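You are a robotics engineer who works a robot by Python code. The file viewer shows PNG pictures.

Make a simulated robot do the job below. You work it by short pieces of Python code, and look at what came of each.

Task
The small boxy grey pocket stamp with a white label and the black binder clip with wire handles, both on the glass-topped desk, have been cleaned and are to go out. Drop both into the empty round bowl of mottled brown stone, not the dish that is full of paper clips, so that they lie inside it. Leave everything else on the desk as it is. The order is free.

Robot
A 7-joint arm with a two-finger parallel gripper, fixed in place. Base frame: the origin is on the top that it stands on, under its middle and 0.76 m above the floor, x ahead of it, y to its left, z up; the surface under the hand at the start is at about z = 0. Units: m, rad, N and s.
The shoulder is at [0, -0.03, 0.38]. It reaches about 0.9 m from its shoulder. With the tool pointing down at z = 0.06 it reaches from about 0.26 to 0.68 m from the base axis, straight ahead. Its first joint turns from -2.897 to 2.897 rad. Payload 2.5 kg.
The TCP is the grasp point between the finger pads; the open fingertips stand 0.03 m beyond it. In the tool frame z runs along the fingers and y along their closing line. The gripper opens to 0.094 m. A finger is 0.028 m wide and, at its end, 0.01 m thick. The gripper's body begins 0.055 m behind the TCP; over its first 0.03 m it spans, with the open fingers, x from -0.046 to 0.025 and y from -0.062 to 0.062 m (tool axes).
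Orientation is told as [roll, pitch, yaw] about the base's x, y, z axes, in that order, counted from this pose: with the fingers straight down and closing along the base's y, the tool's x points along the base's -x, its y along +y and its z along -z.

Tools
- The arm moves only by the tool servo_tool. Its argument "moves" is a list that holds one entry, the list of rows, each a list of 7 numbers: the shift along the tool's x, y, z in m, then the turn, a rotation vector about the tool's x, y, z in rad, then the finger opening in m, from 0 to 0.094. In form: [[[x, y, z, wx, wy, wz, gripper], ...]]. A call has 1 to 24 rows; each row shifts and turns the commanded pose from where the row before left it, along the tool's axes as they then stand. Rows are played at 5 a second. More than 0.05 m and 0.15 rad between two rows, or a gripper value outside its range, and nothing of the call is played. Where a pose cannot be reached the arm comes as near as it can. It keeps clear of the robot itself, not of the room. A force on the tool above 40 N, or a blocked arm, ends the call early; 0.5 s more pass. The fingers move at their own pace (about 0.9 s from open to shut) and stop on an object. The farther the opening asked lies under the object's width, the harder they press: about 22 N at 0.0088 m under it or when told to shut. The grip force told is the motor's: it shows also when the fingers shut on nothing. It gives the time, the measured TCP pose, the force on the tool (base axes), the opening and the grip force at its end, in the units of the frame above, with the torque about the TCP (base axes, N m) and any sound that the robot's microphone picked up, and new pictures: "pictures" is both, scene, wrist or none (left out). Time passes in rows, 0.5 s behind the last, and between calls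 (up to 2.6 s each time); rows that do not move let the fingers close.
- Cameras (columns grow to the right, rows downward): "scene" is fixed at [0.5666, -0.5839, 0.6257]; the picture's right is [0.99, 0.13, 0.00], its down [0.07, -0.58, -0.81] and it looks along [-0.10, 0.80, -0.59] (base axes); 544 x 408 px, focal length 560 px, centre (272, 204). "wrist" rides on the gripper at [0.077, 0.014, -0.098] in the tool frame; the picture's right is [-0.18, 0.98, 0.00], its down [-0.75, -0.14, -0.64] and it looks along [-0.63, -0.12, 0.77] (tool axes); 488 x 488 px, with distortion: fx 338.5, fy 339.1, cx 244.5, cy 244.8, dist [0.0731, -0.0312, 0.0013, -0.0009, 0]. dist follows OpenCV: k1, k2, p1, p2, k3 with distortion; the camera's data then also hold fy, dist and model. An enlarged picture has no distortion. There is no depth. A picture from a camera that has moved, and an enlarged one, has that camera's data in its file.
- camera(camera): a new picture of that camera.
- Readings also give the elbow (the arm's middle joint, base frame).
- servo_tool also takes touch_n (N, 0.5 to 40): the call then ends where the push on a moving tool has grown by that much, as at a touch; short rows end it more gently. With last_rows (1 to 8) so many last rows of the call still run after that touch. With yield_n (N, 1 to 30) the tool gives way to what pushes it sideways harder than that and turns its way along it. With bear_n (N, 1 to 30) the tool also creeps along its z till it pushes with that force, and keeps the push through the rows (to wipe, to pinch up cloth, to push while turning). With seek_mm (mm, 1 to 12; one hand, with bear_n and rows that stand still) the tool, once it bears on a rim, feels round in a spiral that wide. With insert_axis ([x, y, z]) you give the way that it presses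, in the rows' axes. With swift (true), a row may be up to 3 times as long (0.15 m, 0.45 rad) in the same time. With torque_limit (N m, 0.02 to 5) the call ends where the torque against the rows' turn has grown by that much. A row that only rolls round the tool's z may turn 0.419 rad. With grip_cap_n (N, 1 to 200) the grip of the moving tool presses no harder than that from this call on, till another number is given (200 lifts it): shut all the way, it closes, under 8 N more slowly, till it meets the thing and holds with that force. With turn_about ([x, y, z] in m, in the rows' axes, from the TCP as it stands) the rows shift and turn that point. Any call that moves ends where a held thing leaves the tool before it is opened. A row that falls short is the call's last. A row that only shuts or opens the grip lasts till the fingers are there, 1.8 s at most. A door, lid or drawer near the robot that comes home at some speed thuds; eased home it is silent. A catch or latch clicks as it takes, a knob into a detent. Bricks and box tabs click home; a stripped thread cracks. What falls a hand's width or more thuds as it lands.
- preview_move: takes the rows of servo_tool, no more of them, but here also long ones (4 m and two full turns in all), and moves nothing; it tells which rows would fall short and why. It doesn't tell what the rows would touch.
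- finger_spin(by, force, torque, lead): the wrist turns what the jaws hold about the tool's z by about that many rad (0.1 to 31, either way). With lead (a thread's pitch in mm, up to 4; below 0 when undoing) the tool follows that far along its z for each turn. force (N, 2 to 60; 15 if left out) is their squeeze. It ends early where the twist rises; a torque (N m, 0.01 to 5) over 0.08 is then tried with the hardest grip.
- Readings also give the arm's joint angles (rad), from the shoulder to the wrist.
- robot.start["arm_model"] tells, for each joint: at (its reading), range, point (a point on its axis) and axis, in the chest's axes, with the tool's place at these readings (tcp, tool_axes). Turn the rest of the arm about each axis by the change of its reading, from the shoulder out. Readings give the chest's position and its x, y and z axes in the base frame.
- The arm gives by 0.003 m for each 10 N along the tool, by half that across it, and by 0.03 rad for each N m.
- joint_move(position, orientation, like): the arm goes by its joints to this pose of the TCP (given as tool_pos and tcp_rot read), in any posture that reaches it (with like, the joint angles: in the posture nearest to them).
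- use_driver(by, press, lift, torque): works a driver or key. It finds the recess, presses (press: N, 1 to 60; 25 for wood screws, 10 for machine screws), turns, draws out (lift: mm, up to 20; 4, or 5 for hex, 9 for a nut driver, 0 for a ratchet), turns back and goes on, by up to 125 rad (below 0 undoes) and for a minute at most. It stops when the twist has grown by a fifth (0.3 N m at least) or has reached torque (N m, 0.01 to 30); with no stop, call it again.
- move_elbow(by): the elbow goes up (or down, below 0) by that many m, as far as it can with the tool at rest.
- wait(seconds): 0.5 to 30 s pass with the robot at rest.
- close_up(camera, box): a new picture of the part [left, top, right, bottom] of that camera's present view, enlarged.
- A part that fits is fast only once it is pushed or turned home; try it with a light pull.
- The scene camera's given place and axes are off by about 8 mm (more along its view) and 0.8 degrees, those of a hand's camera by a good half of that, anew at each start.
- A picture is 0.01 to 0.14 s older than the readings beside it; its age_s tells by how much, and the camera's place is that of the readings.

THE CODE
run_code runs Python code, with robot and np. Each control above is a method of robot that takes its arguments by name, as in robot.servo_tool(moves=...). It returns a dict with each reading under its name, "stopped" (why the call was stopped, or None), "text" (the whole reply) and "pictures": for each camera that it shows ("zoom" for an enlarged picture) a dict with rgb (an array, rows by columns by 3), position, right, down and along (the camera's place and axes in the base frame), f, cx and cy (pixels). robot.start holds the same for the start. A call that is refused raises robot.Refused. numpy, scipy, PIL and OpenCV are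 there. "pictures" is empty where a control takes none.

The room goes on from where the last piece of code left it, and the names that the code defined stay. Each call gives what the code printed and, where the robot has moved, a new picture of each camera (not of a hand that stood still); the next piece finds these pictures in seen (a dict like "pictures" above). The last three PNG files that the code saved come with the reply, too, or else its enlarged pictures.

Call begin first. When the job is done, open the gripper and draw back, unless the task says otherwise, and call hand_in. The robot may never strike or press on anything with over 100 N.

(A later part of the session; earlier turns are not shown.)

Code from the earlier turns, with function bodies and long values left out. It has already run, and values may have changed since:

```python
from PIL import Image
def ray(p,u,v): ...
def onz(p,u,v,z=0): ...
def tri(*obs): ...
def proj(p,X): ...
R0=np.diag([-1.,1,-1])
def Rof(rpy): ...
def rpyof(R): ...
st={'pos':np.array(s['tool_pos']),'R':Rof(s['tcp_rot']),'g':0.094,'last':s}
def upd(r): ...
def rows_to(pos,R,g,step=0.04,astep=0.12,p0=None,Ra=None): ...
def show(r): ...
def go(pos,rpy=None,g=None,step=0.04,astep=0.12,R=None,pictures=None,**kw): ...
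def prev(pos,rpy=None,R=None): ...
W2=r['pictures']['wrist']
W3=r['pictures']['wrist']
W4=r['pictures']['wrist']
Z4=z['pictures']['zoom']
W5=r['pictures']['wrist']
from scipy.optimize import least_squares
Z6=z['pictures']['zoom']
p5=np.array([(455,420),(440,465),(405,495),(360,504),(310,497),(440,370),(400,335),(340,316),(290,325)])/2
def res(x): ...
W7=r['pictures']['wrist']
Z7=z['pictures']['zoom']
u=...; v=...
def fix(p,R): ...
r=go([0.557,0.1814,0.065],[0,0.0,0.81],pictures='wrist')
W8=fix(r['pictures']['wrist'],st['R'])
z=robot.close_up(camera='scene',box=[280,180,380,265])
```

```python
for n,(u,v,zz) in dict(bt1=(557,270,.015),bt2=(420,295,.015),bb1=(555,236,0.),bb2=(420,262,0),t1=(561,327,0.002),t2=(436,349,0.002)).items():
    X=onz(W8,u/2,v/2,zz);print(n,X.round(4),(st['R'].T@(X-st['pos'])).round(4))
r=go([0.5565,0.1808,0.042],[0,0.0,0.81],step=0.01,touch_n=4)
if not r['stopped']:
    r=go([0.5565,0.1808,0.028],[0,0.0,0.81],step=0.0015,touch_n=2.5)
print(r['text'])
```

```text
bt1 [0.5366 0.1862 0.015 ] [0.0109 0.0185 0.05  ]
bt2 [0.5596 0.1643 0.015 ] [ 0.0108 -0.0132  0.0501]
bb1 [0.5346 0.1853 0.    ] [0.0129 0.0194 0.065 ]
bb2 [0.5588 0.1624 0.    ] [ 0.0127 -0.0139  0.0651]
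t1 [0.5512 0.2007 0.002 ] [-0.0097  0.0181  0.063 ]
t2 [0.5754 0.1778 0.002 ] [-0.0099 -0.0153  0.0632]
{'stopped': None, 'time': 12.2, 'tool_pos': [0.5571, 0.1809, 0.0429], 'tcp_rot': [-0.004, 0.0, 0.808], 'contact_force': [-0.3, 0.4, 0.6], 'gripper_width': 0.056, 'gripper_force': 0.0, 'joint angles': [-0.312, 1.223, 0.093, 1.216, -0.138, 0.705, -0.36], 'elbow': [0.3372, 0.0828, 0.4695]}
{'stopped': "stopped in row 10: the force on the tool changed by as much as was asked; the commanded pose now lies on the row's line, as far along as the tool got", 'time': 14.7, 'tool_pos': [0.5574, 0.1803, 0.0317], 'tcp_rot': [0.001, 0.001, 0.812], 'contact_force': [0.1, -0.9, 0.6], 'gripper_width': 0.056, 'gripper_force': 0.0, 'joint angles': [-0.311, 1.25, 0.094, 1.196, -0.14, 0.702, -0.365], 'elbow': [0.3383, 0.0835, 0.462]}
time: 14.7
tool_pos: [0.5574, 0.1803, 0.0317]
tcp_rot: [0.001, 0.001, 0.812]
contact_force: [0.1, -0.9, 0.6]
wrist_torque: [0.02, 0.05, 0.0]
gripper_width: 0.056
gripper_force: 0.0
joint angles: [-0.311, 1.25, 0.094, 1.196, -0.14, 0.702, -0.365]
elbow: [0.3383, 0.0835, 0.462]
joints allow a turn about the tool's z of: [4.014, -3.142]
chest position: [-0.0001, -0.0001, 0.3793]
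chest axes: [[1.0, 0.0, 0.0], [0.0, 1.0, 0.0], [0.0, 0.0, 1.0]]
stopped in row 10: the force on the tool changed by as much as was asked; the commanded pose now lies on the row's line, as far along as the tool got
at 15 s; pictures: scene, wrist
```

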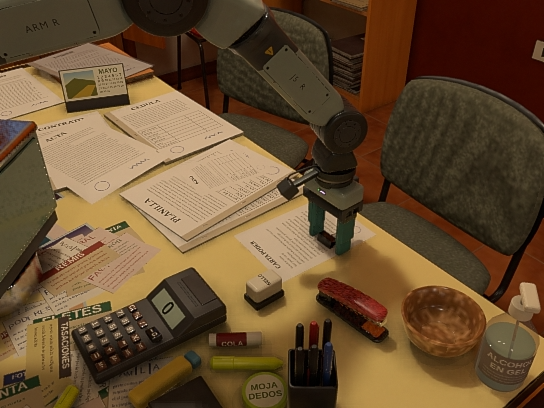

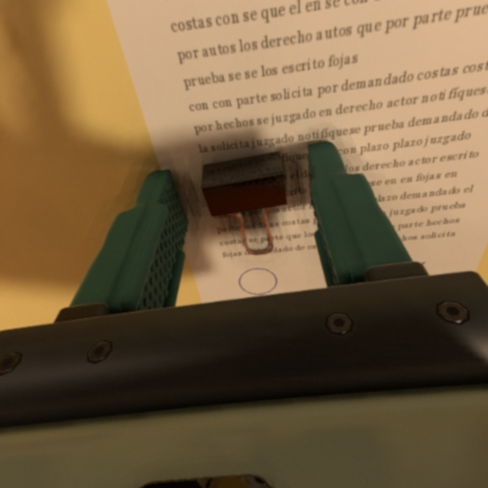

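```python
r=robot.servo_tool(moves=[[[0,0,-0.0015,0,0,0,0.056],[0,0.002,0,0,0,0,0.056],[0,0,0,0,0,0,0.056]]]);upd(r);show(r)
r=robot.servo_tool(moves=[[[0,0,0,0,0,0,0.0]]+[[0,0,0,0,0,0,0.0]]*3],grip_cap_n=12);upd(r);show(r);st['g']=0.0
if 0.025<r['gripper_width']<0.036:
    r=go(st['pos']+[0,0,0.04],step=0.008)
z=robot.close_up(camera='scene',box=[280,180,380,265]);Image.fromarray(z['pictures']['zoom']['rgb']).save('zs.png')
z=robot.close_up(camera='wrist',box=[170,120,330,280]);Image.fromarray(z['pictures']['zoom']['rgb']).save('zw.png')
```

```text
{'stopped': None, 'time': 15.3, 'tool_pos': [0.5559, 0.1824, 0.0317], 'tcp_rot': [-0.001, 0.001, 0.812], 'contact_force': [0.4, 0.0, 0.5], 'gripper_width': 0.056, 'gripper_force': 0.0, 'joint angles': [-0.314, 1.244, 0.093, 1.204, -0.14, 0.7, -0.361], 'elbow': [0.3425, 0.0867, 0.4612]}
{'stopped': None, 'time': 17.5, 'tool_pos': [0.556, 0.1824, 0.0317], 'tcp_rot': [-0.001, 0.001, 0.812], 'contact_force': [0.1, -0.1, 0.3], 'gripper_width': 0.0313, 'gripper_force': 10.7, 'joint angles': [-0.314, 1.244, 0.093, 1.204, -0.14, 0.7, -0.361], 'elbow': [0.3425, 0.0867, 0.4612]}
{'stopped': None, 'time': 18.9, 'tool_pos': [0.5553, 0.182, 0.0716], 'tcp_rot': [-0.001, 0.001, 0.812], 'contact_force': [-0.5, 0.1, -0.5], 'gripper_width': 0.0313, 'gripper_force': 10.6, 'joint angles': [-0.311, 1.157, 0.098, 1.253, -0.136, 0.737, -0.361], 'elbow': [0.3335, 0.0768, 0.4946]}
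at 19 s; pictures: scene, wrist, zs.png, zw.png
```

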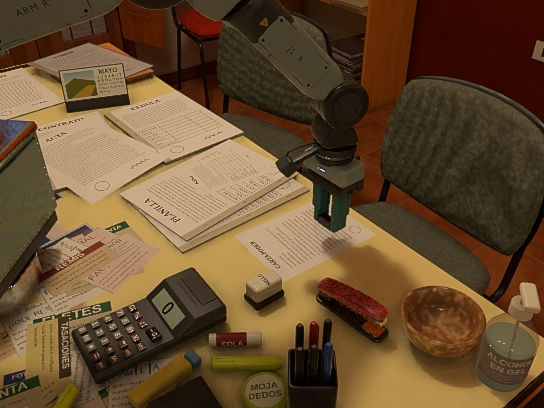

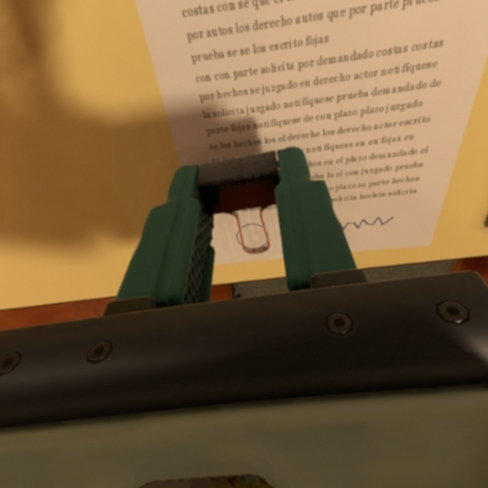

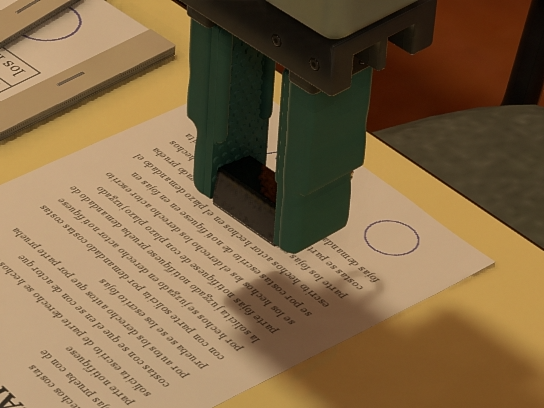

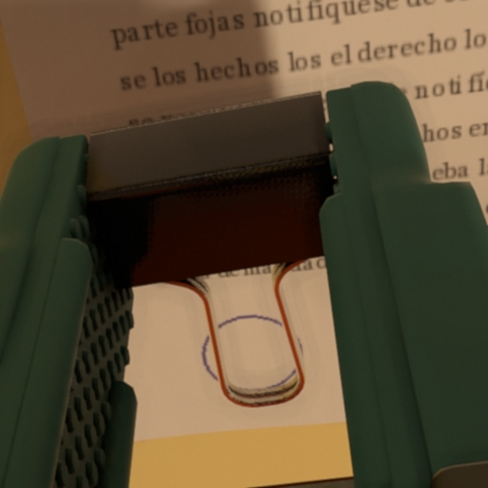

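```python
r=go([0.56,0.17,0.17],step=0.03)
for pt in (-0.15,-0.2,-0.25,-0.3):
    R=Rof([0,pt,0]);prev(np.array([0.713,-0.017,0.024])-0.03*R[:,2],R=R)
R=Rof([0,-0.25,0]);prev([0.69,-0.017,0.15],R=R)
r=go([0.69,-0.017,0.15],R=R,step=0.025,astep=0.08)
r=go([0.70,-0.017,0.115],R=R,step=0.015,pictures='wrist');W9=fix(r['pictures']['wrist'],st['R'])
Image.fromarray(W9['rgb']).resize((976,976),Image.LANCZOS).save('w9.png')
z=robot.close_up(camera='scene',box=[364,220,544,370]);Image.fromarray(z['pictures']['zoom']['rgb']).save('zs.png')
```

```text
{'stopped': None, 'time': 20.2, 'tool_pos': [0.5592, 0.1697, 0.1708], 'tcp_rot': [-0.001, 0.002, 0.813], 'contact_force': [-0.3, -0.5, -0.2], 'gripper_width': 0.0313, 'gripper_force': 11.1, 'joint angles': [-0.278, 0.97, 0.115, 1.306, -0.127, 0.874, -0.387], 'elbow': [0.3094, 0.0607, 0.5576]}
[ 0.70851686 -0.017       0.05366313] None every row is in reach
[ 0.70703992 -0.017       0.053402  ] None every row is in reach
[ 0.70557788 -0.017       0.05306737] None every row is in reach
[ 0.70413439 -0.017       0.05266009] None every row is in reach
[0.69, -0.017, 0.15] None every row is in reach
{'stopped': None, 'time': 22.9, 'tool_pos': [0.6907, -0.0174, 0.1494], 'tcp_rot': [0.001, -0.25, 0.001], 'contact_force': [-0.2, 0.7, -0.3], 'gripper_width': 0.0313, 'gripper_force': 10.6, 'joint angles': [-0.04, 1.154, -0.049, 1.0, 0.059, 0.74, -0.014], 'elbow': [0.3529, -0.0182, 0.4922]}
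{'stopped': None, 'time': 23.8, 'tool_pos': [0.6998, -0.016, 0.1144], 'tcp_rot': [0.002, -0.249, 0.003], 'contact_force': [-0.2, 0.0, -0.7], 'gripper_width': 0.0313, 'gripper_force': 10.4, 'joint angles': [-0.04, 1.248, -0.047, 0.908, 0.059, 0.738, -0.01], 'elbow': [0.3588, -0.0151, 0.4573]}
at 24 s; pictures: scene, wrist, w9.png, zs.png
```

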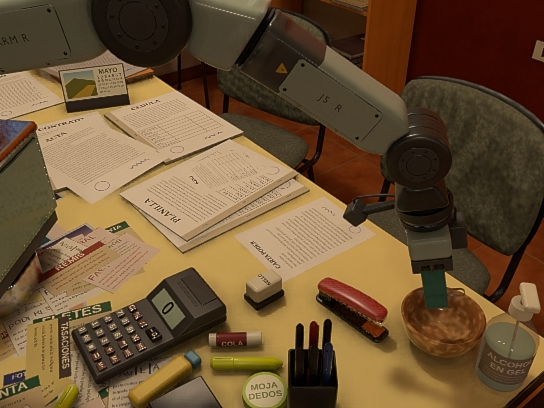

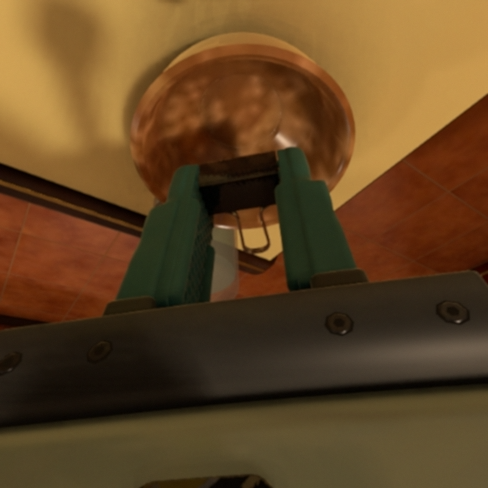

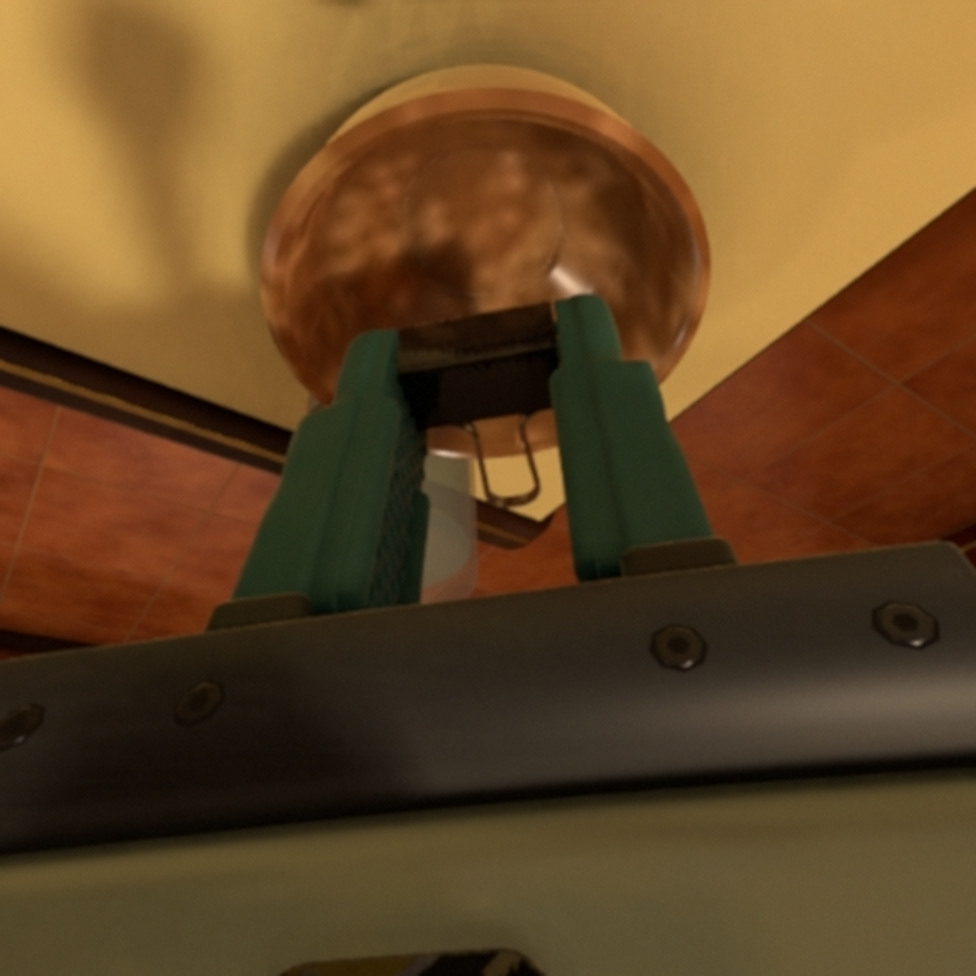

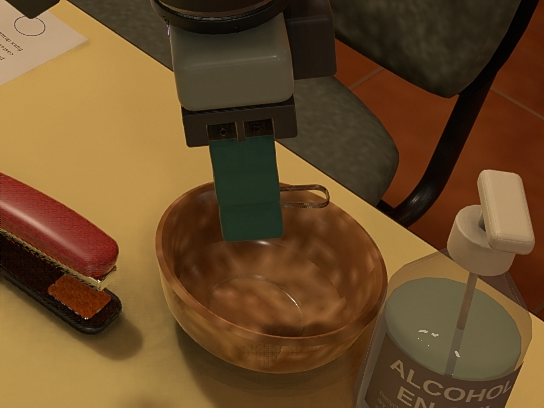

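```python
p9=np.array([(261,275),(275,345),(310,395),(500,457),(672,375),(700,320),(711,262),(690,190),(632,125),(560,95),(490,87),(410,100),(330,143),(280,205)])/2
z6=np.array([(96,480),(130,340),(265,200),(380,148),(490,130),(600,143),(700,180),(840,320),(889,480),(850,640),(720,780),(490,845),(280,795),(140,655)])/2
Z6f=fix(Z6,R0);W5f=fix(W5,R0)
def res(x):
    return np.array([np.linalg.norm(onz(W,u,v,x[2])[:2]-x[:2])-x[3] for W,P in((Z6f,z6),(W5f,p5),(W9,p9)) for u,v in P])
f=least_squares(res,[.72,-.02,.045,.055]);print(f.x,np.abs(f.fun).max())
for W,P in((Z6f,z6),(W9,p9)):
    g=least_squares(lambda x:[np.linalg.norm(onz(W,u,v,.05)[:2]-x[:2])-x[2] for u,v in P],[.72,-.02,.055]);print(g.x,np.abs(g.fun).max())
pb=np.array([(340,390),(410,272),(500,252),(600,295),(642,400),(615,465),(450,535),(375,490)])/2
for zz in (0.004,0.008,0.012):
    g=least_squares(lambda x:[np.linalg.norm(onz(Z6f,u,v,zz)[:2]-x[:2])-x[2] for u,v in pb],[.72,-.02,.025]);print(zz,g.x)
```

```text
[ 0.72618576 -0.01633621  0.04751889  0.05789575] 0.003048449779720963
[ 0.72508255 -0.01685481  0.0575164 ] 0.0005904909853880272
[ 0.72358182 -0.01539872  0.0569934 ] 0.0006991061885881986
0.004 [ 0.7268162  -0.01659036  0.02466666]
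0.008 [ 0.72492423 -0.01634773  0.02437169]
0.012 [ 0.72303225 -0.01610509  0.02407673]
at 24 s; pictures: none, as the robot has not moved
```

```python
R=Rof([0,-0.2,0])
r=go(np.array([0.712,-0.016,0.06])-0.03*R[:,2],R=R,step=0.01,astep=0.03)
r=go(np.array([0.712,-0.016,0.025])-0.03*R[:,2],R=R,step=0.003,touch_n=2.5)
print(st['pos']+0.03*st['R'][:,2])
z=robot.close_up(camera='scene',box=[384,250,524,365]);Image.fromarray(z['pictures']['zoom']['rgb']).save('zs.png')
```

```text
{'stopped': None, 'time': 24.9, 'tool_pos': [0.7076, -0.0157, 0.0906], 'tcp_rot': [-0.004, -0.2, -0.004], 'contact_force': [0.7, -0.5, -0.5], 'gripper_width': 0.0313, 'gripper_force': 10.7, 'joint angles': [-0.042, 1.367, -0.054, 0.719, 0.056, 0.855, 0.007], 'elbow': [0.3632, -0.0163, 0.4196]}
{'stopped': None, 'time': 27.9, 'tool_pos': [0.7039, -0.0161, 0.0535], 'tcp_rot': [0.006, -0.2, 0.005], 'contact_force': [0.1, 0.1, -0.4], 'gripper_width': 0.0313, 'gripper_force': 10.9, 'joint angles': [-0.033, 1.44, -0.044, 0.679, 0.059, 0.826, -0.009], 'elbow': [0.3671, -0.0179, 0.392]}
[ 0.709859   -0.0158902   0.02409853]
at 28 s; pictures: scene, wrist, zs.png
```

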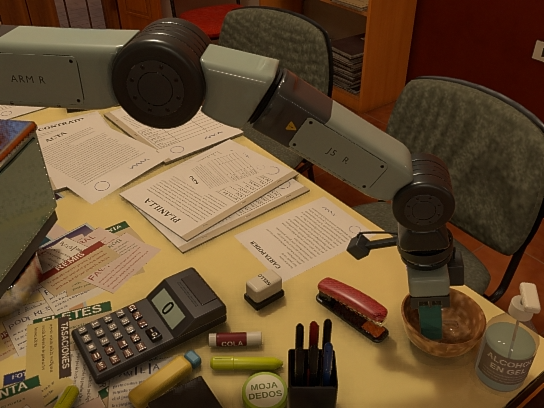

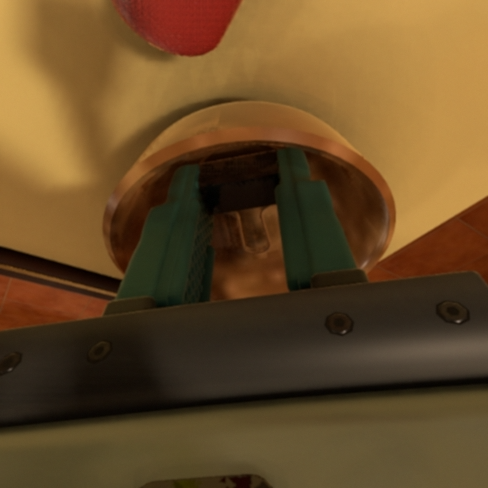

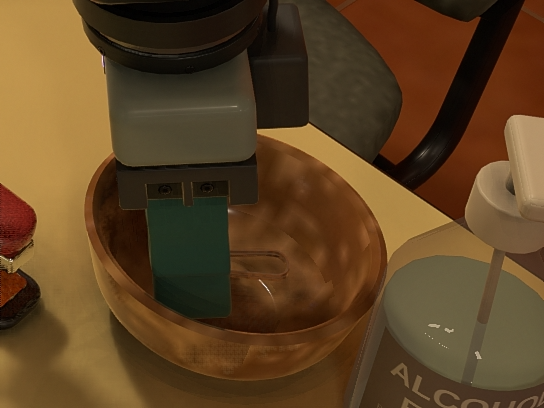

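```python
st['g']=0.039
r=robot.servo_tool(moves=[[[0,0,0,0,0,0,0.039]]*4]);upd(r);print(r['text'])
r=go(st['pos']+[0,0,0.04],step=0.008)
r=go([0.68,-0.016,0.16],[0,-0.12,0],step=0.02,g=0.045)
r=go([0.67,-0.016,0.17],[0,-0.1,0],g=0.08,pictures='wrist');W10=fix(r['pictures']['wrist'],st['R'])
u,v=proj(W10,[0.726,-0.016,0.03])
z=robot.close_up(camera='wrist',box=[int(u-100),max(0,int(v-100)),int(u+100),max(0,int(v-100))+200]);Z10=fix(z['pictures']['zoom'],st['R'])
Image.fromarray(Z10['rgb']).resize((976,976),Image.LANCZOS).save('z10.png')
z=robot.close_up(camera='scene',box=[384,270,504,360]);Image.fromarray(z['pictures']['zoom']['rgb']).save('zs.png')
```

```text
time: 29.0
tool_pos: [0.704, -0.0161, 0.0536]
tcp_rot: [0.006, -0.2, 0.006]
contact_force: [-0.4, -0.7, -0.5]
mean force: [-0.1, 0.01, 0.04]
wrist_torque: [-0.01, -0.02, 0.01]
gripper_width: 0.0392
gripper_force: 0.1
joint angles: [-0.033, 1.44, -0.044, 0.679, 0.059, 0.826, -0.009]
elbow: [0.3671, -0.0179, 0.392]
joints allow a turn about the tool's z of: [3.316, -3.316]
chest position: [-0.0001, -0.0001, 0.3793]
chest axes: [[1.0, 0.0, 0.0], [0.0, 1.0, 0.0], [0.0, 0.0, 1.0]]
{'stopped': None, 'time': 30.5, 'tool_pos': [0.7052, -0.0154, 0.0916], 'tcp_rot': [0.006, -0.2, 0.006], 'contact_force': [-0.5, -0.5, 0.6], 'gripper_width': 0.0392, 'gripper_force': 0.1, 'joint angles': [-0.033, 1.349, -0.044, 0.747, 0.058, 0.848, -0.01], 'elbow': [0.3661, -0.0198, 0.4223]}
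{'stopped': None, 'time': 31.7, 'tool_pos': [0.6799, -0.0173, 0.1615], 'tcp_rot': [-0.005, -0.12, 0.0], 'contact_force': [0.3, -1.0, 0.5], 'gripper_width': 0.0453, 'gripper_force': 0.0, 'joint angles': [-0.044, 1.178, -0.052, 0.888, 0.049, 0.956, 0.002], 'elbow': [0.352, -0.0173, 0.4852]}
{'stopped': None, 'time': 32.5, 'tool_pos': [0.6687, -0.0153, 0.1707], 'tcp_rot': [0.002, -0.102, -0.003], 'contact_force': [-0.9, 0.0, -0.7], 'gripper_width': 0.0804, 'gripper_force': 0.0, 'joint angles': [-0.044, 1.138, -0.049, 0.944, 0.052, 0.958, -0.002], 'elbow': [0.3474, -0.0152, 0.4965]}
at 33 s; pictures: scene, wrist, z10.png, zs.png
```

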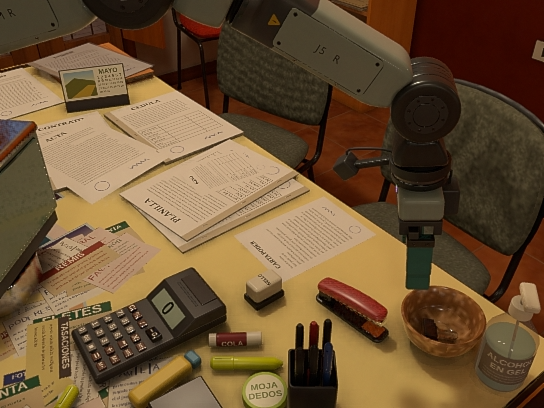

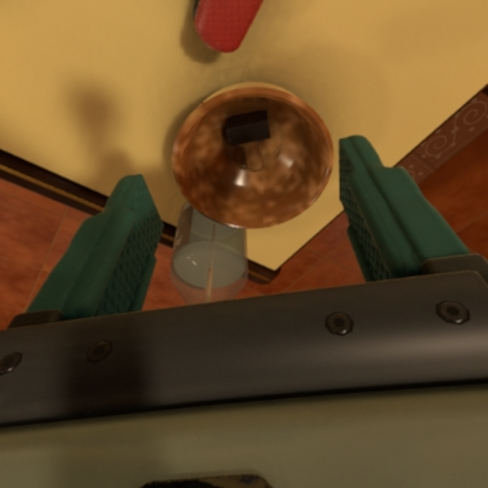

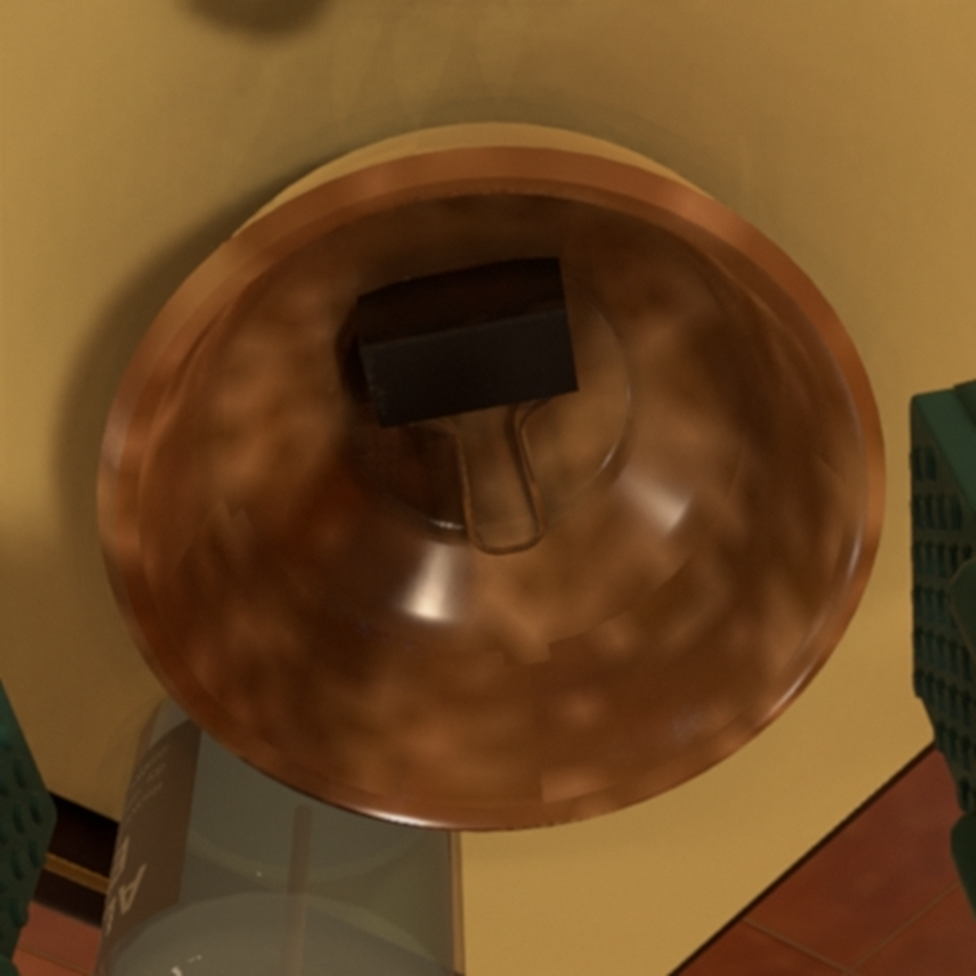

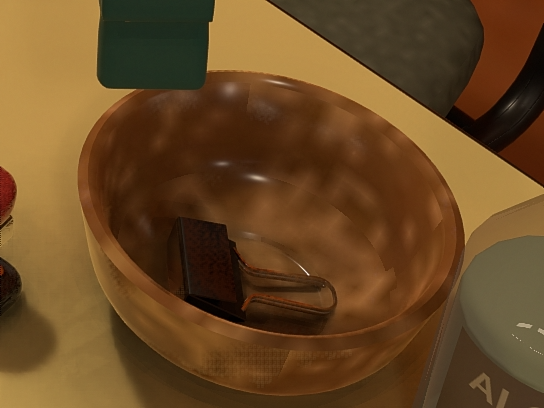

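```python
for n,(u,v,zz) in dict(bt1=(563,308,.022),bt2=(358,345,.022),t1=(578,389,0.009),t2=(382,427,0.009),h=(505,552,.01)).items(): print(n,onz(Z10,u/2,v/2,zz).round(4))
print('calc corner',onz(fix(W2,R0),317/2,217/2,0.02),'glue',onz(fix(W2,R0),325/2,340/2,0.01))
r=go([0.463,0.033,0.17],[0,0,-0.795],g=0.08,step=0.03)
r=go([0.455,0.041,0.12],[0,0,-0.795],step=0.02,pictures='wrist');W11=fix(r['pictures']['wrist'],st['R'])
u,v=proj(W11,[0.463,0.033,0.025])
z=robot.close_up(camera='wrist',box=[int(u-80),max(0,int(v-80)),int(u+80),max(0,int(v-80))+160]);Z11=fix(z['pictures']['zoom'],st['R'])
Image.fromarray(Z11['rgb']).resize((976,976),Image.LANCZOS).save('z11.png')
z=robot.close_up(camera='scene',box=[220,255,312,324]);ZS2=z['pictures']['zoom'];Image.fromarray(ZS2['rgb']).save('zs.png')
```

```text
bt1 [ 7.039e-01 -6.000e-04  2.200e-02]
bt2 [ 0.7037 -0.0319  0.022 ]
t1 [ 7.245e-01 -1.000e-04  9.000e-03]
t2 [ 0.7249 -0.033   0.009 ]
h [ 0.7523 -0.0168  0.01  ]
calc corner [ 0.41908867 -0.02843467  0.02      ] glue [ 0.46944452 -0.04554396  0.01      ]
{'stopped': None, 'time': 34.6, 'tool_pos': [0.4641, 0.0335, 0.1694], 'tcp_rot': [-0.005, 0.002, -0.799], 'contact_force': [0.6, 0.2, -0.1], 'gripper_width': 0.0804, 'gripper_force': 0.1, 'joint angles': [-0.309, 0.73, -0.225, 1.874, 0.276, 0.572, 0.705], 'elbow': [0.2622, 0.0439, 0.6306]}
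{'stopped': None, 'time': 35.6, 'tool_pos': [0.4542, 0.0408, 0.1194], 'tcp_rot': [0.009, 0.003, -0.791], 'contact_force': [-1.5, -0.1, 0.9], 'gripper_width': 0.0804, 'gripper_force': 0.0, 'joint angles': [-0.283, 0.822, -0.169, 1.901, 0.311, 0.442, 0.675], 'elbow': [0.2826, 0.046, 0.6008]}
at 36 s; pictures: scene, wrist, z11.png, zs.png
```

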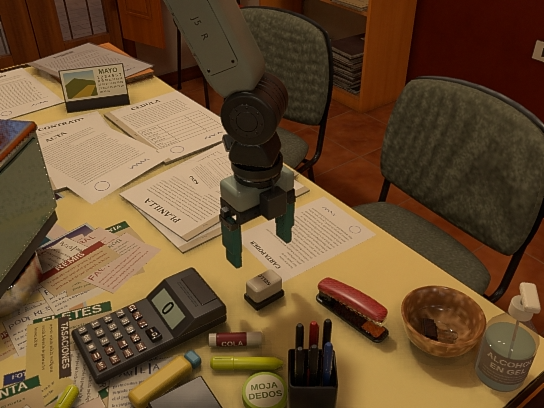

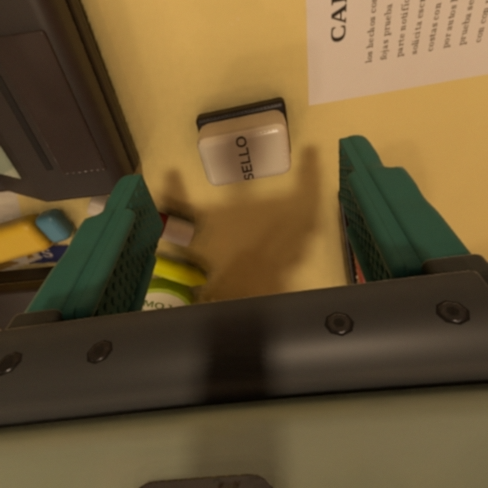

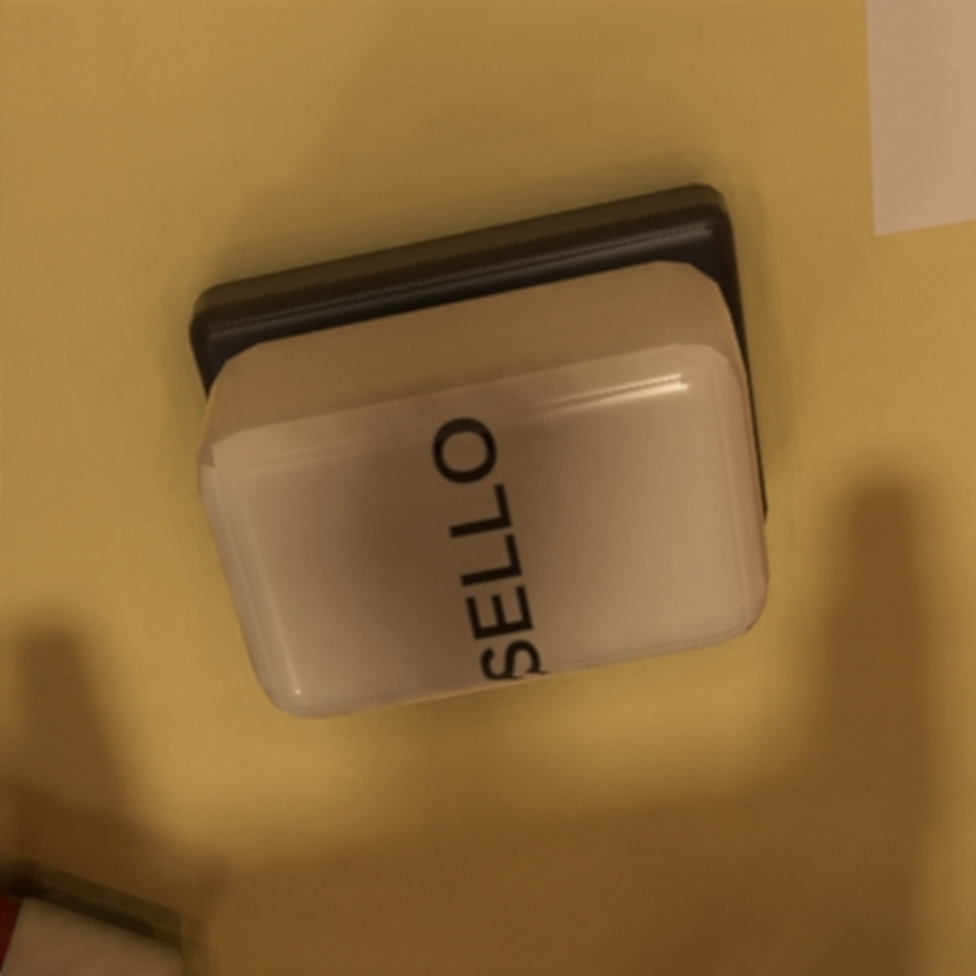

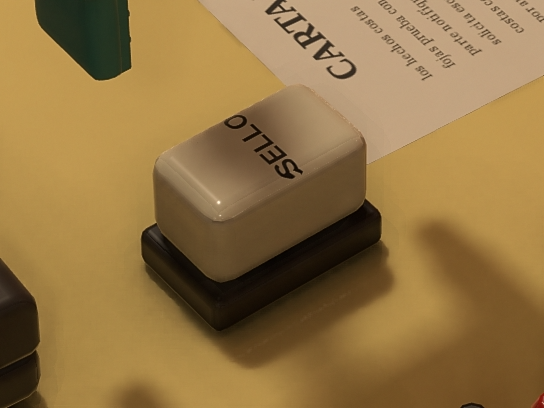

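```python
print('O',tri((Z11,465/2,452/2),(fix(W3,R0),492/2,47/2),(fix(W2,R0),529/2,303/2)))
for n,(u,v,zz) in dict(a=(200,465,.034),b=(742,375,.034),c=(768,600,0.034),d=(275,700,0.034),e=(190,325,0.007),f=(728,205,.007)).items(): print(n,onz(Z11,u/2,v/2,zz).round(4))
r=go([0.43,0.0,0.36],[0,0,-0.795],step=0.04,g=0.094)
r=go([0.42,-0.10,0.38],[0.0,0.2,-1.0],step=0.04,pictures='wrist')
Image.fromarray(r['pictures']['wrist']['rgb']).resize((976,976),Image.LANCZOS).save('sv1.png')
r=go([0.38,0.0,0.42],[0.0,0.4,0.0],step=0.04,pictures='wrist')
Image.fromarray(r['pictures']['wrist']['rgb']).resize((976,976),Image.LANCZOS).save('sv2.png')
```

```text
O (array([0.4554, 0.0401, 0.0402]), [0.0005, 0.0006, 0.0011])
a [0.4374 0.0227 0.034 ]
b [0.4736 0.0573 0.034 ]
c [0.4895 0.0415 0.034 ]
d [0.4556 0.0054 0.034 ]
e [0.4327 0.0235 0.007 ]
f [0.4706 0.0632 0.007 ]
{'stopped': None, 'time': 37.5, 'tool_pos': [0.4306, 0.0015, 0.3594], 'tcp_rot': [-0.004, 0.002, -0.797], 'contact_force': [0.5, 1.1, -0.3], 'gripper_width': 0.0941, 'gripper_force': 0.0, 'joint angles': [-0.349, 0.316, -0.337, 1.869, 0.122, 0.979, 0.757], 'elbow': [0.1433, 0.0091, 0.7152]}
{'stopped': None, 'time': 38.7, 'tool_pos': [0.4207, -0.1004, 0.3829], 'tcp_rot': [0.002, 0.196, -0.998], 'contact_force': [0.0, 0.3, 0.4], 'gripper_width': 0.0941, 'gripper_force': 0.0, 'joint angles': [-0.084, 0.354, -0.4, 1.763, 0.281, 1.216, 0.576], 'elbow': [0.1613, -0.0319, 0.7118]}
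{'stopped': None, 'time': 41.0, 'tool_pos': [0.3788, 0.0019, 0.4198], 'tcp_rot': [0.001, 0.403, 0.003], 'contact_force': [0.0, -0.1, 0.0], 'gripper_width': 0.0941, 'gripper_force': 0.0, 'joint angles': [-0.199, 0.33, -0.166, 1.691, 0.065, 1.529, 0.012], 'elbow': [0.1479, -0.0071, 0.7128]}
at 41 s; pictures: scene, wrist, sv1.png, sv2.png
```

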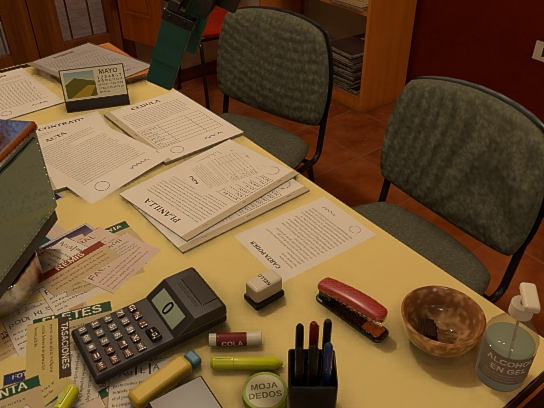

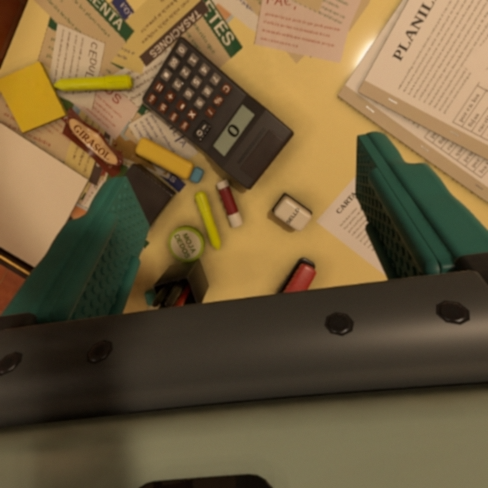

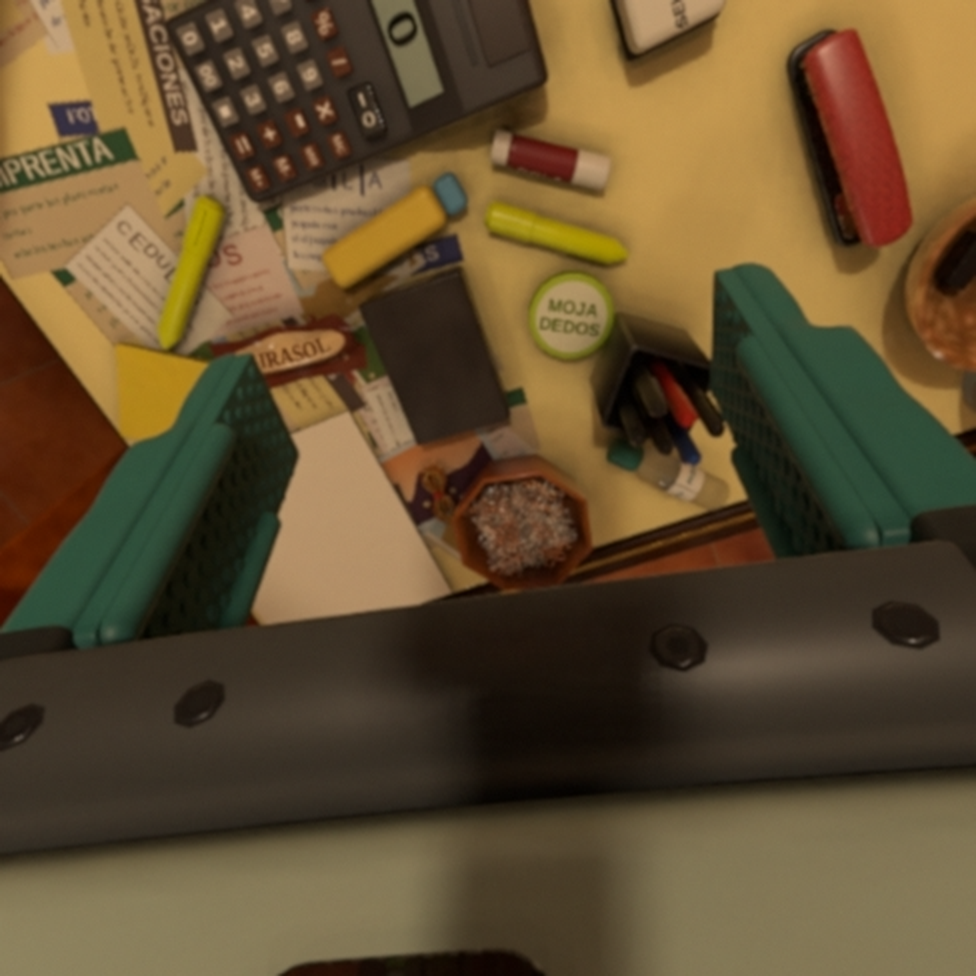

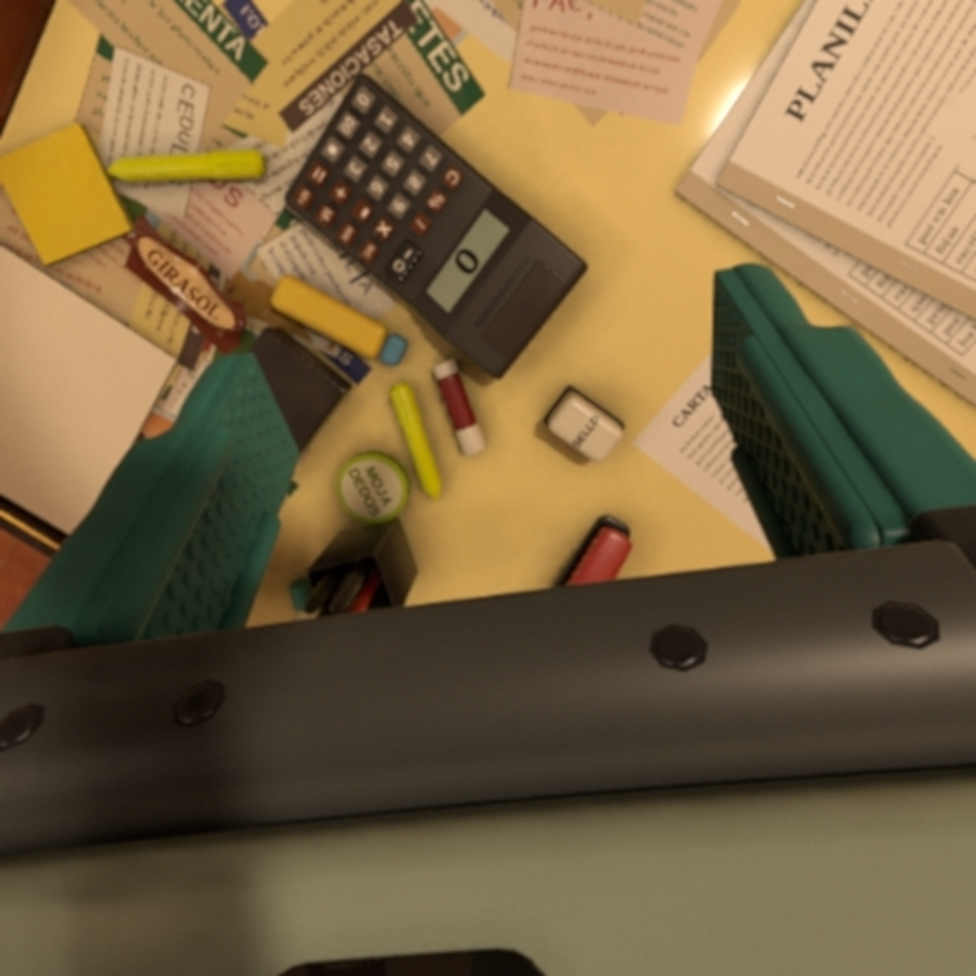

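```python
r=go([0.4637,0.0322,0.18],[0,0,-0.775],g=0.074,step=0.04)
r=go([0.4637,0.0322,0.09],[0,0,-0.775],step=0.02)
r=go([0.4637,0.0322,0.049],[0,0,-0.775],step=0.005,touch_n=3,pictures='wrist');W12=fix(r['pictures']['wrist'],st['R'])
Image.fromarray(W12['rgb']).resize((976,976),Image.LANCZOS).save('w12.png')
z=robot.close_up(camera='scene',box=[200,230,332,329]);Image.fromarray(z['pictures']['zoom']['rgb']).save('zs.png')
```

```text
{'stopped': None, 'time': 43.1, 'tool_pos': [0.4645, 0.0289, 0.1795], 'tcp_rot': [-0.004, 0.002, -0.783], 'contact_force': [-0.6, 0.0, 0.0], 'gripper_width': 0.0738, 'gripper_force': 0.0, 'joint angles': [-0.347, 0.716, -0.288, 1.878, 0.333, 0.599, 0.63], 'elbow': [0.2589, 0.0494, 0.6323]}
{'stopped': None, 'time': 44.6, 'tool_pos': [0.4657, 0.0336, 0.0899], 'tcp_rot': [-0.001, -0.004, -0.771], 'contact_force': [-0.5, 0.5, 0.1], 'gripper_width': 0.0738, 'gripper_force': 0.0, 'joint angles': [-0.291, 0.909, -0.201, 1.847, 0.387, 0.422, 0.581], 'elbow': [0.299, 0.052, 0.5772]}
{'stopped': None, 'time': 46.7, 'tool_pos': [0.4615, 0.0337, 0.0499], 'tcp_rot': [0.006, 0.006, -0.779], 'contact_force': [1.6, -0.3, 0.6], 'gripper_width': 0.0738, 'gripper_force': 0.1, 'joint angles': [-0.253, 0.998, -0.157, 1.824, 0.41, 0.351, 0.56], 'elbow': [0.316, 0.0435, 0.5476]}
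at 47 s; pictures: scene, wrist, w12.png, zs.png
```

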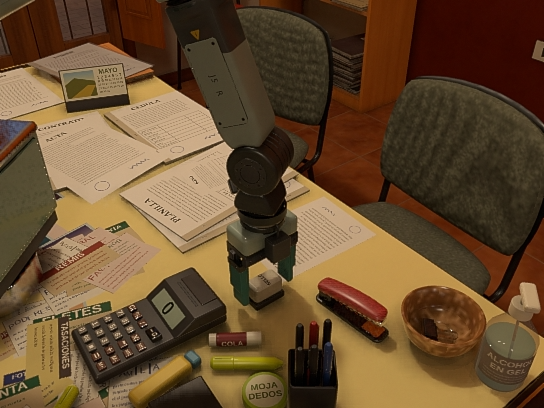

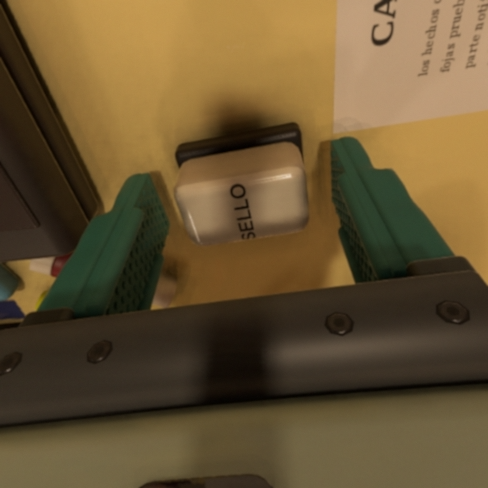

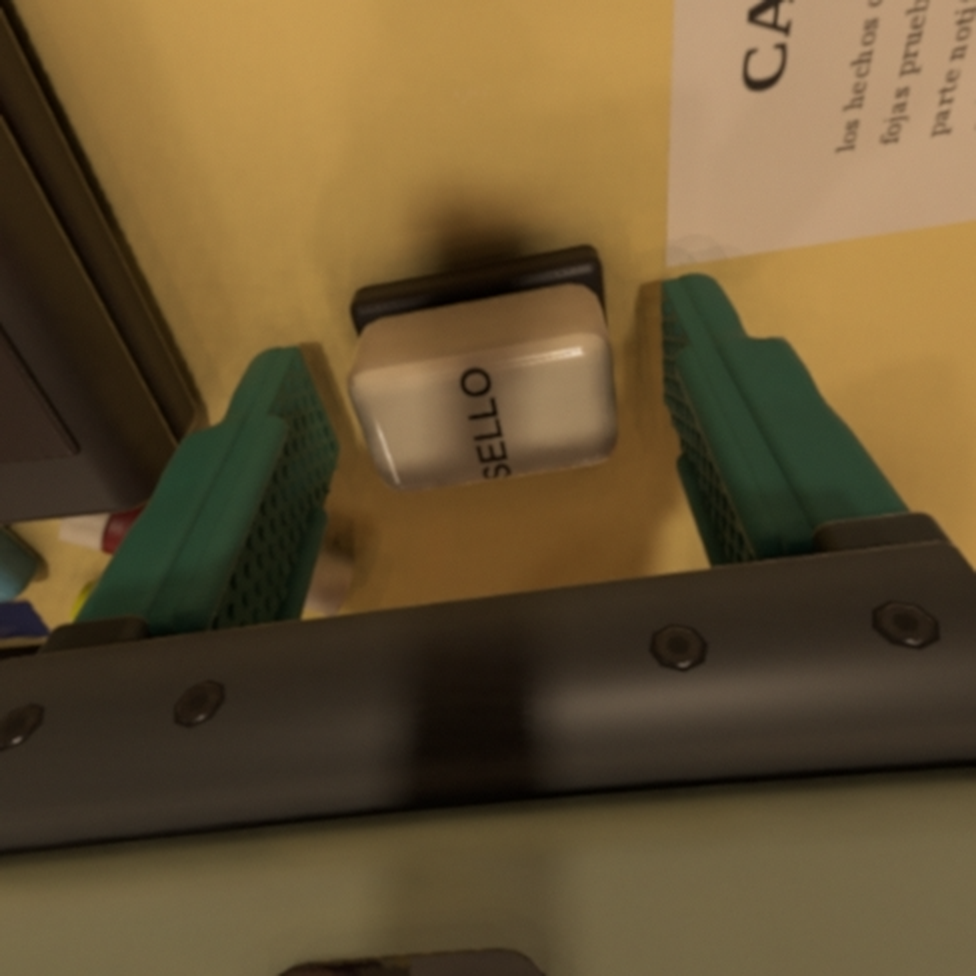

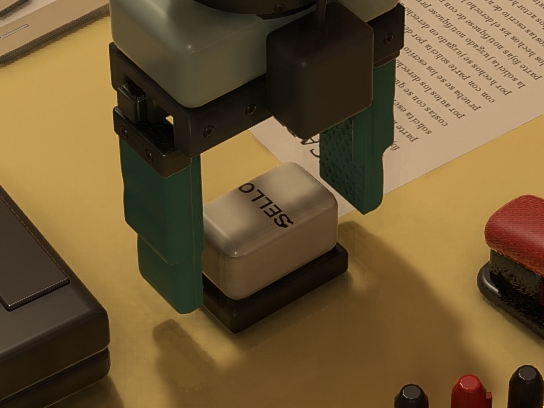

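```python
r=robot.servo_tool(moves=[[[-0.002,0,0.001,0,0,0,0.074],[0,0,0,0,0,0,0.074]]]);upd(r);show(r)
r=robot.servo_tool(moves=[[[0,0,0,0,0,0,0.0]]*4],grip_cap_n=14);upd(r);show(r);st['g']=0.0
zgrip=st['pos'][2]
if 0.04<r['gripper_width']<0.056:
    r=go(st['pos']+[0,0,0.05],step=0.008,pictures='wrist');W13=fix(r['pictures']['wrist'],st['R']);P13=(st['pos'].copy(),st['R'].copy())
    Image.fromarray(W13['rgb']).resize((976,976),Image.LANCZOS).save('w13.png')
z=robot.close_up(camera='scene',box=[200,210,332,309]);Image.fromarray(z['pictures']['zoom']['rgb']).save('zs.png')
```

```text
{'stopped': None, 'time': 47.2, 'tool_pos': [0.4624, 0.0319, 0.0474], 'tcp_rot': [0.006, 0.007, -0.778], 'contact_force': [-1.1, -0.5, -0.2], 'gripper_width': 0.0738, 'gripper_force': 0.0, 'joint angles': [-0.248, 1.002, -0.155, 1.819, 0.408, 0.353, 0.557], 'elbow': [0.3165, 0.0446, 0.5458]}
{'stopped': None, 'time': 49.2, 'tool_pos': [0.4635, 0.0329, 0.0486], 'tcp_rot': [0.006, 0.007, -0.778], 'contact_force': [-1.0, 0.5, -0.2], 'gripper_width': 0.0515, 'gripper_force': 12.4, 'joint angles': [-0.248, 1.004, -0.157, 1.815, 0.408, 0.354, 0.557], 'elbow': [0.3165, 0.0446, 0.5458]}
{'stopped': None, 'time': 51.0, 'tool_pos': [0.4636, 0.0318, 0.0987], 'tcp_rot': [0.006, 0.007, -0.778], 'contact_force': [0.6, 0.3, -0.8], 'gripper_width': 0.0515, 'gripper_force': 12.2, 'joint angles': [-0.279, 0.885, -0.197, 1.861, 0.387, 0.433, 0.578], 'elbow': [0.2932, 0.0456, 0.5825]}
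at 51 s; pictures: scene, wrist, w13.png, zs.png
```

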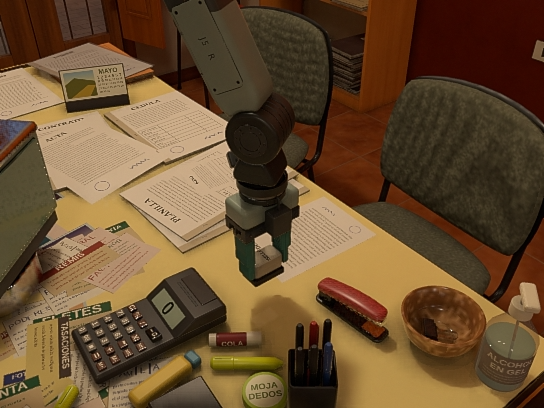

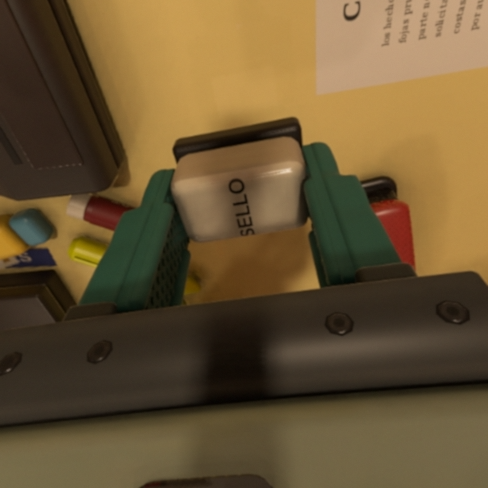

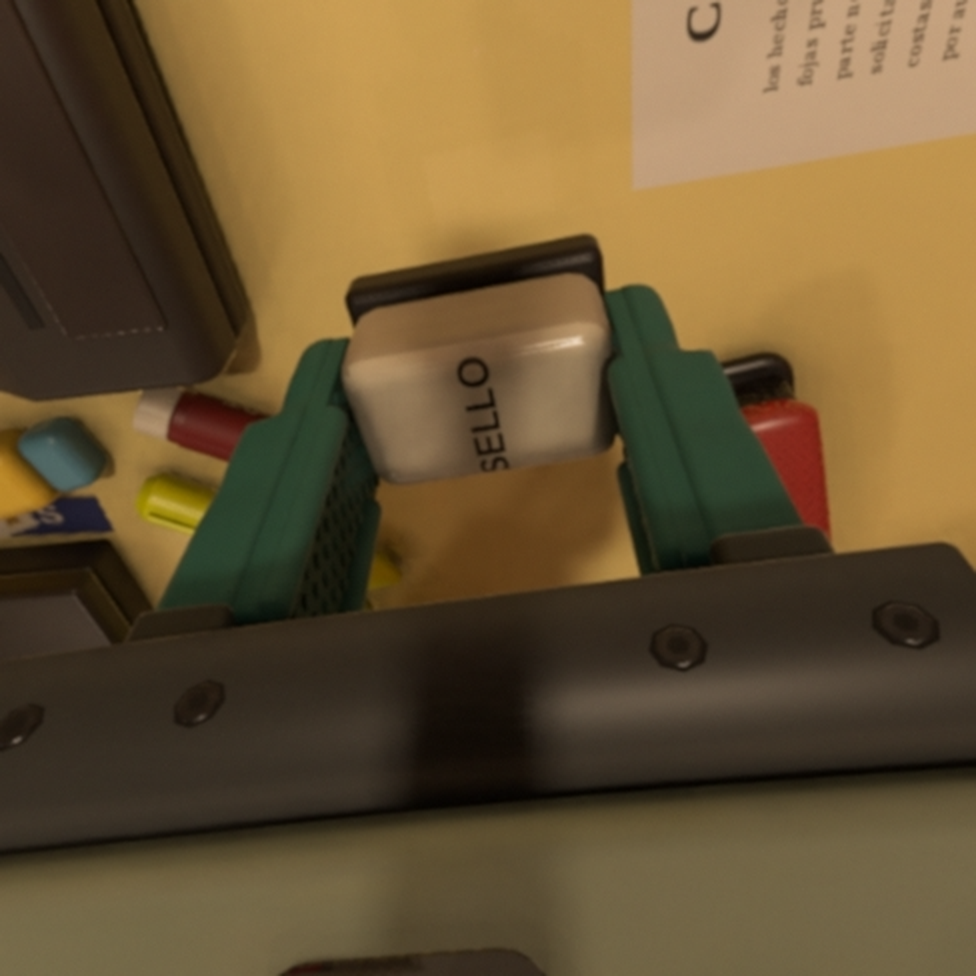

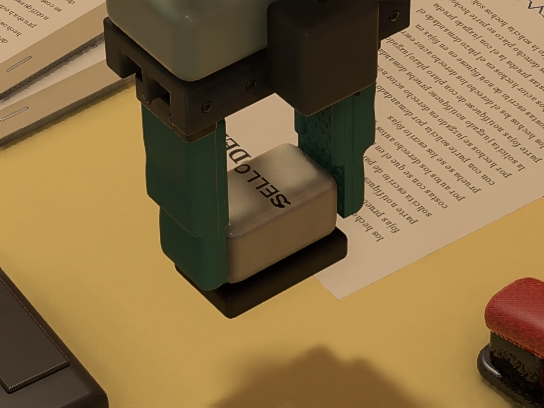

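```python
R=Rof([0,-0.3,0])
r=go([0.48,0.03,0.18],step=0.025)
prev(np.array([0.738,-0.016,0.014])-0.048*R[:,2],R=R)
r=go([0.69,-0.016,0.17],R=R,step=0.02,astep=0.07)
r=go(np.array([0.735,-0.016,0.07])-0.048*R[:,2],R=R,step=0.01,pictures='wrist');W14=fix(r['pictures']['wrist'],st['R'])
Image.fromarray(W14['rgb']).resize((976,976),Image.LANCZOS).save('w14.png')
z=robot.close_up(camera='scene',box=[364,220,544,370]);Image.fromarray(z['pictures']['zoom']['rgb']).save('zs.png')
```

```text
{'stopped': None, 'time': 52.3, 'tool_pos': [0.4809, 0.0303, 0.1793], 'tcp_rot': [0.006, 0.007, -0.778], 'contact_force': [-1.0, -0.2, -0.9], 'gripper_width': 0.0515, 'gripper_force': 12.6, 'joint angles': [-0.325, 0.738, -0.276, 1.819, 0.33, 0.63, 0.628], 'elbow': [0.2627, 0.0484, 0.6236]}
[ 0.72381503 -0.016       0.05985615] None every row is in reach
{'stopped': None, 'time': 55.1, 'tool_pos': [0.689, -0.0161, 0.1707], 'tcp_rot': [-0.002, -0.303, 0.003], 'contact_force': [0.1, 0.1, 0.0], 'gripper_width': 0.0515, 'gripper_force': 12.5, 'joint angles': [-0.063, 1.08, -0.08, 1.098, 0.094, 0.663, -0.031], 'elbow': [0.3388, -0.0099, 0.5206]}
{'stopped': None, 'time': 56.8, 'tool_pos': [0.7218, -0.0167, 0.1155], 'tcp_rot': [-0.002, -0.303, 0.001], 'contact_force': [0.1, 0.1, -0.4], 'gripper_width': 0.0515, 'gripper_force': 12.0, 'joint angles': [-0.051, 1.292, -0.08, 0.815, 0.094, 0.733, -0.021], 'elbow': [0.3606, -0.0138, 0.4415]}
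at 57 s; pictures: scene, wrist, w14.png, zs.png
```

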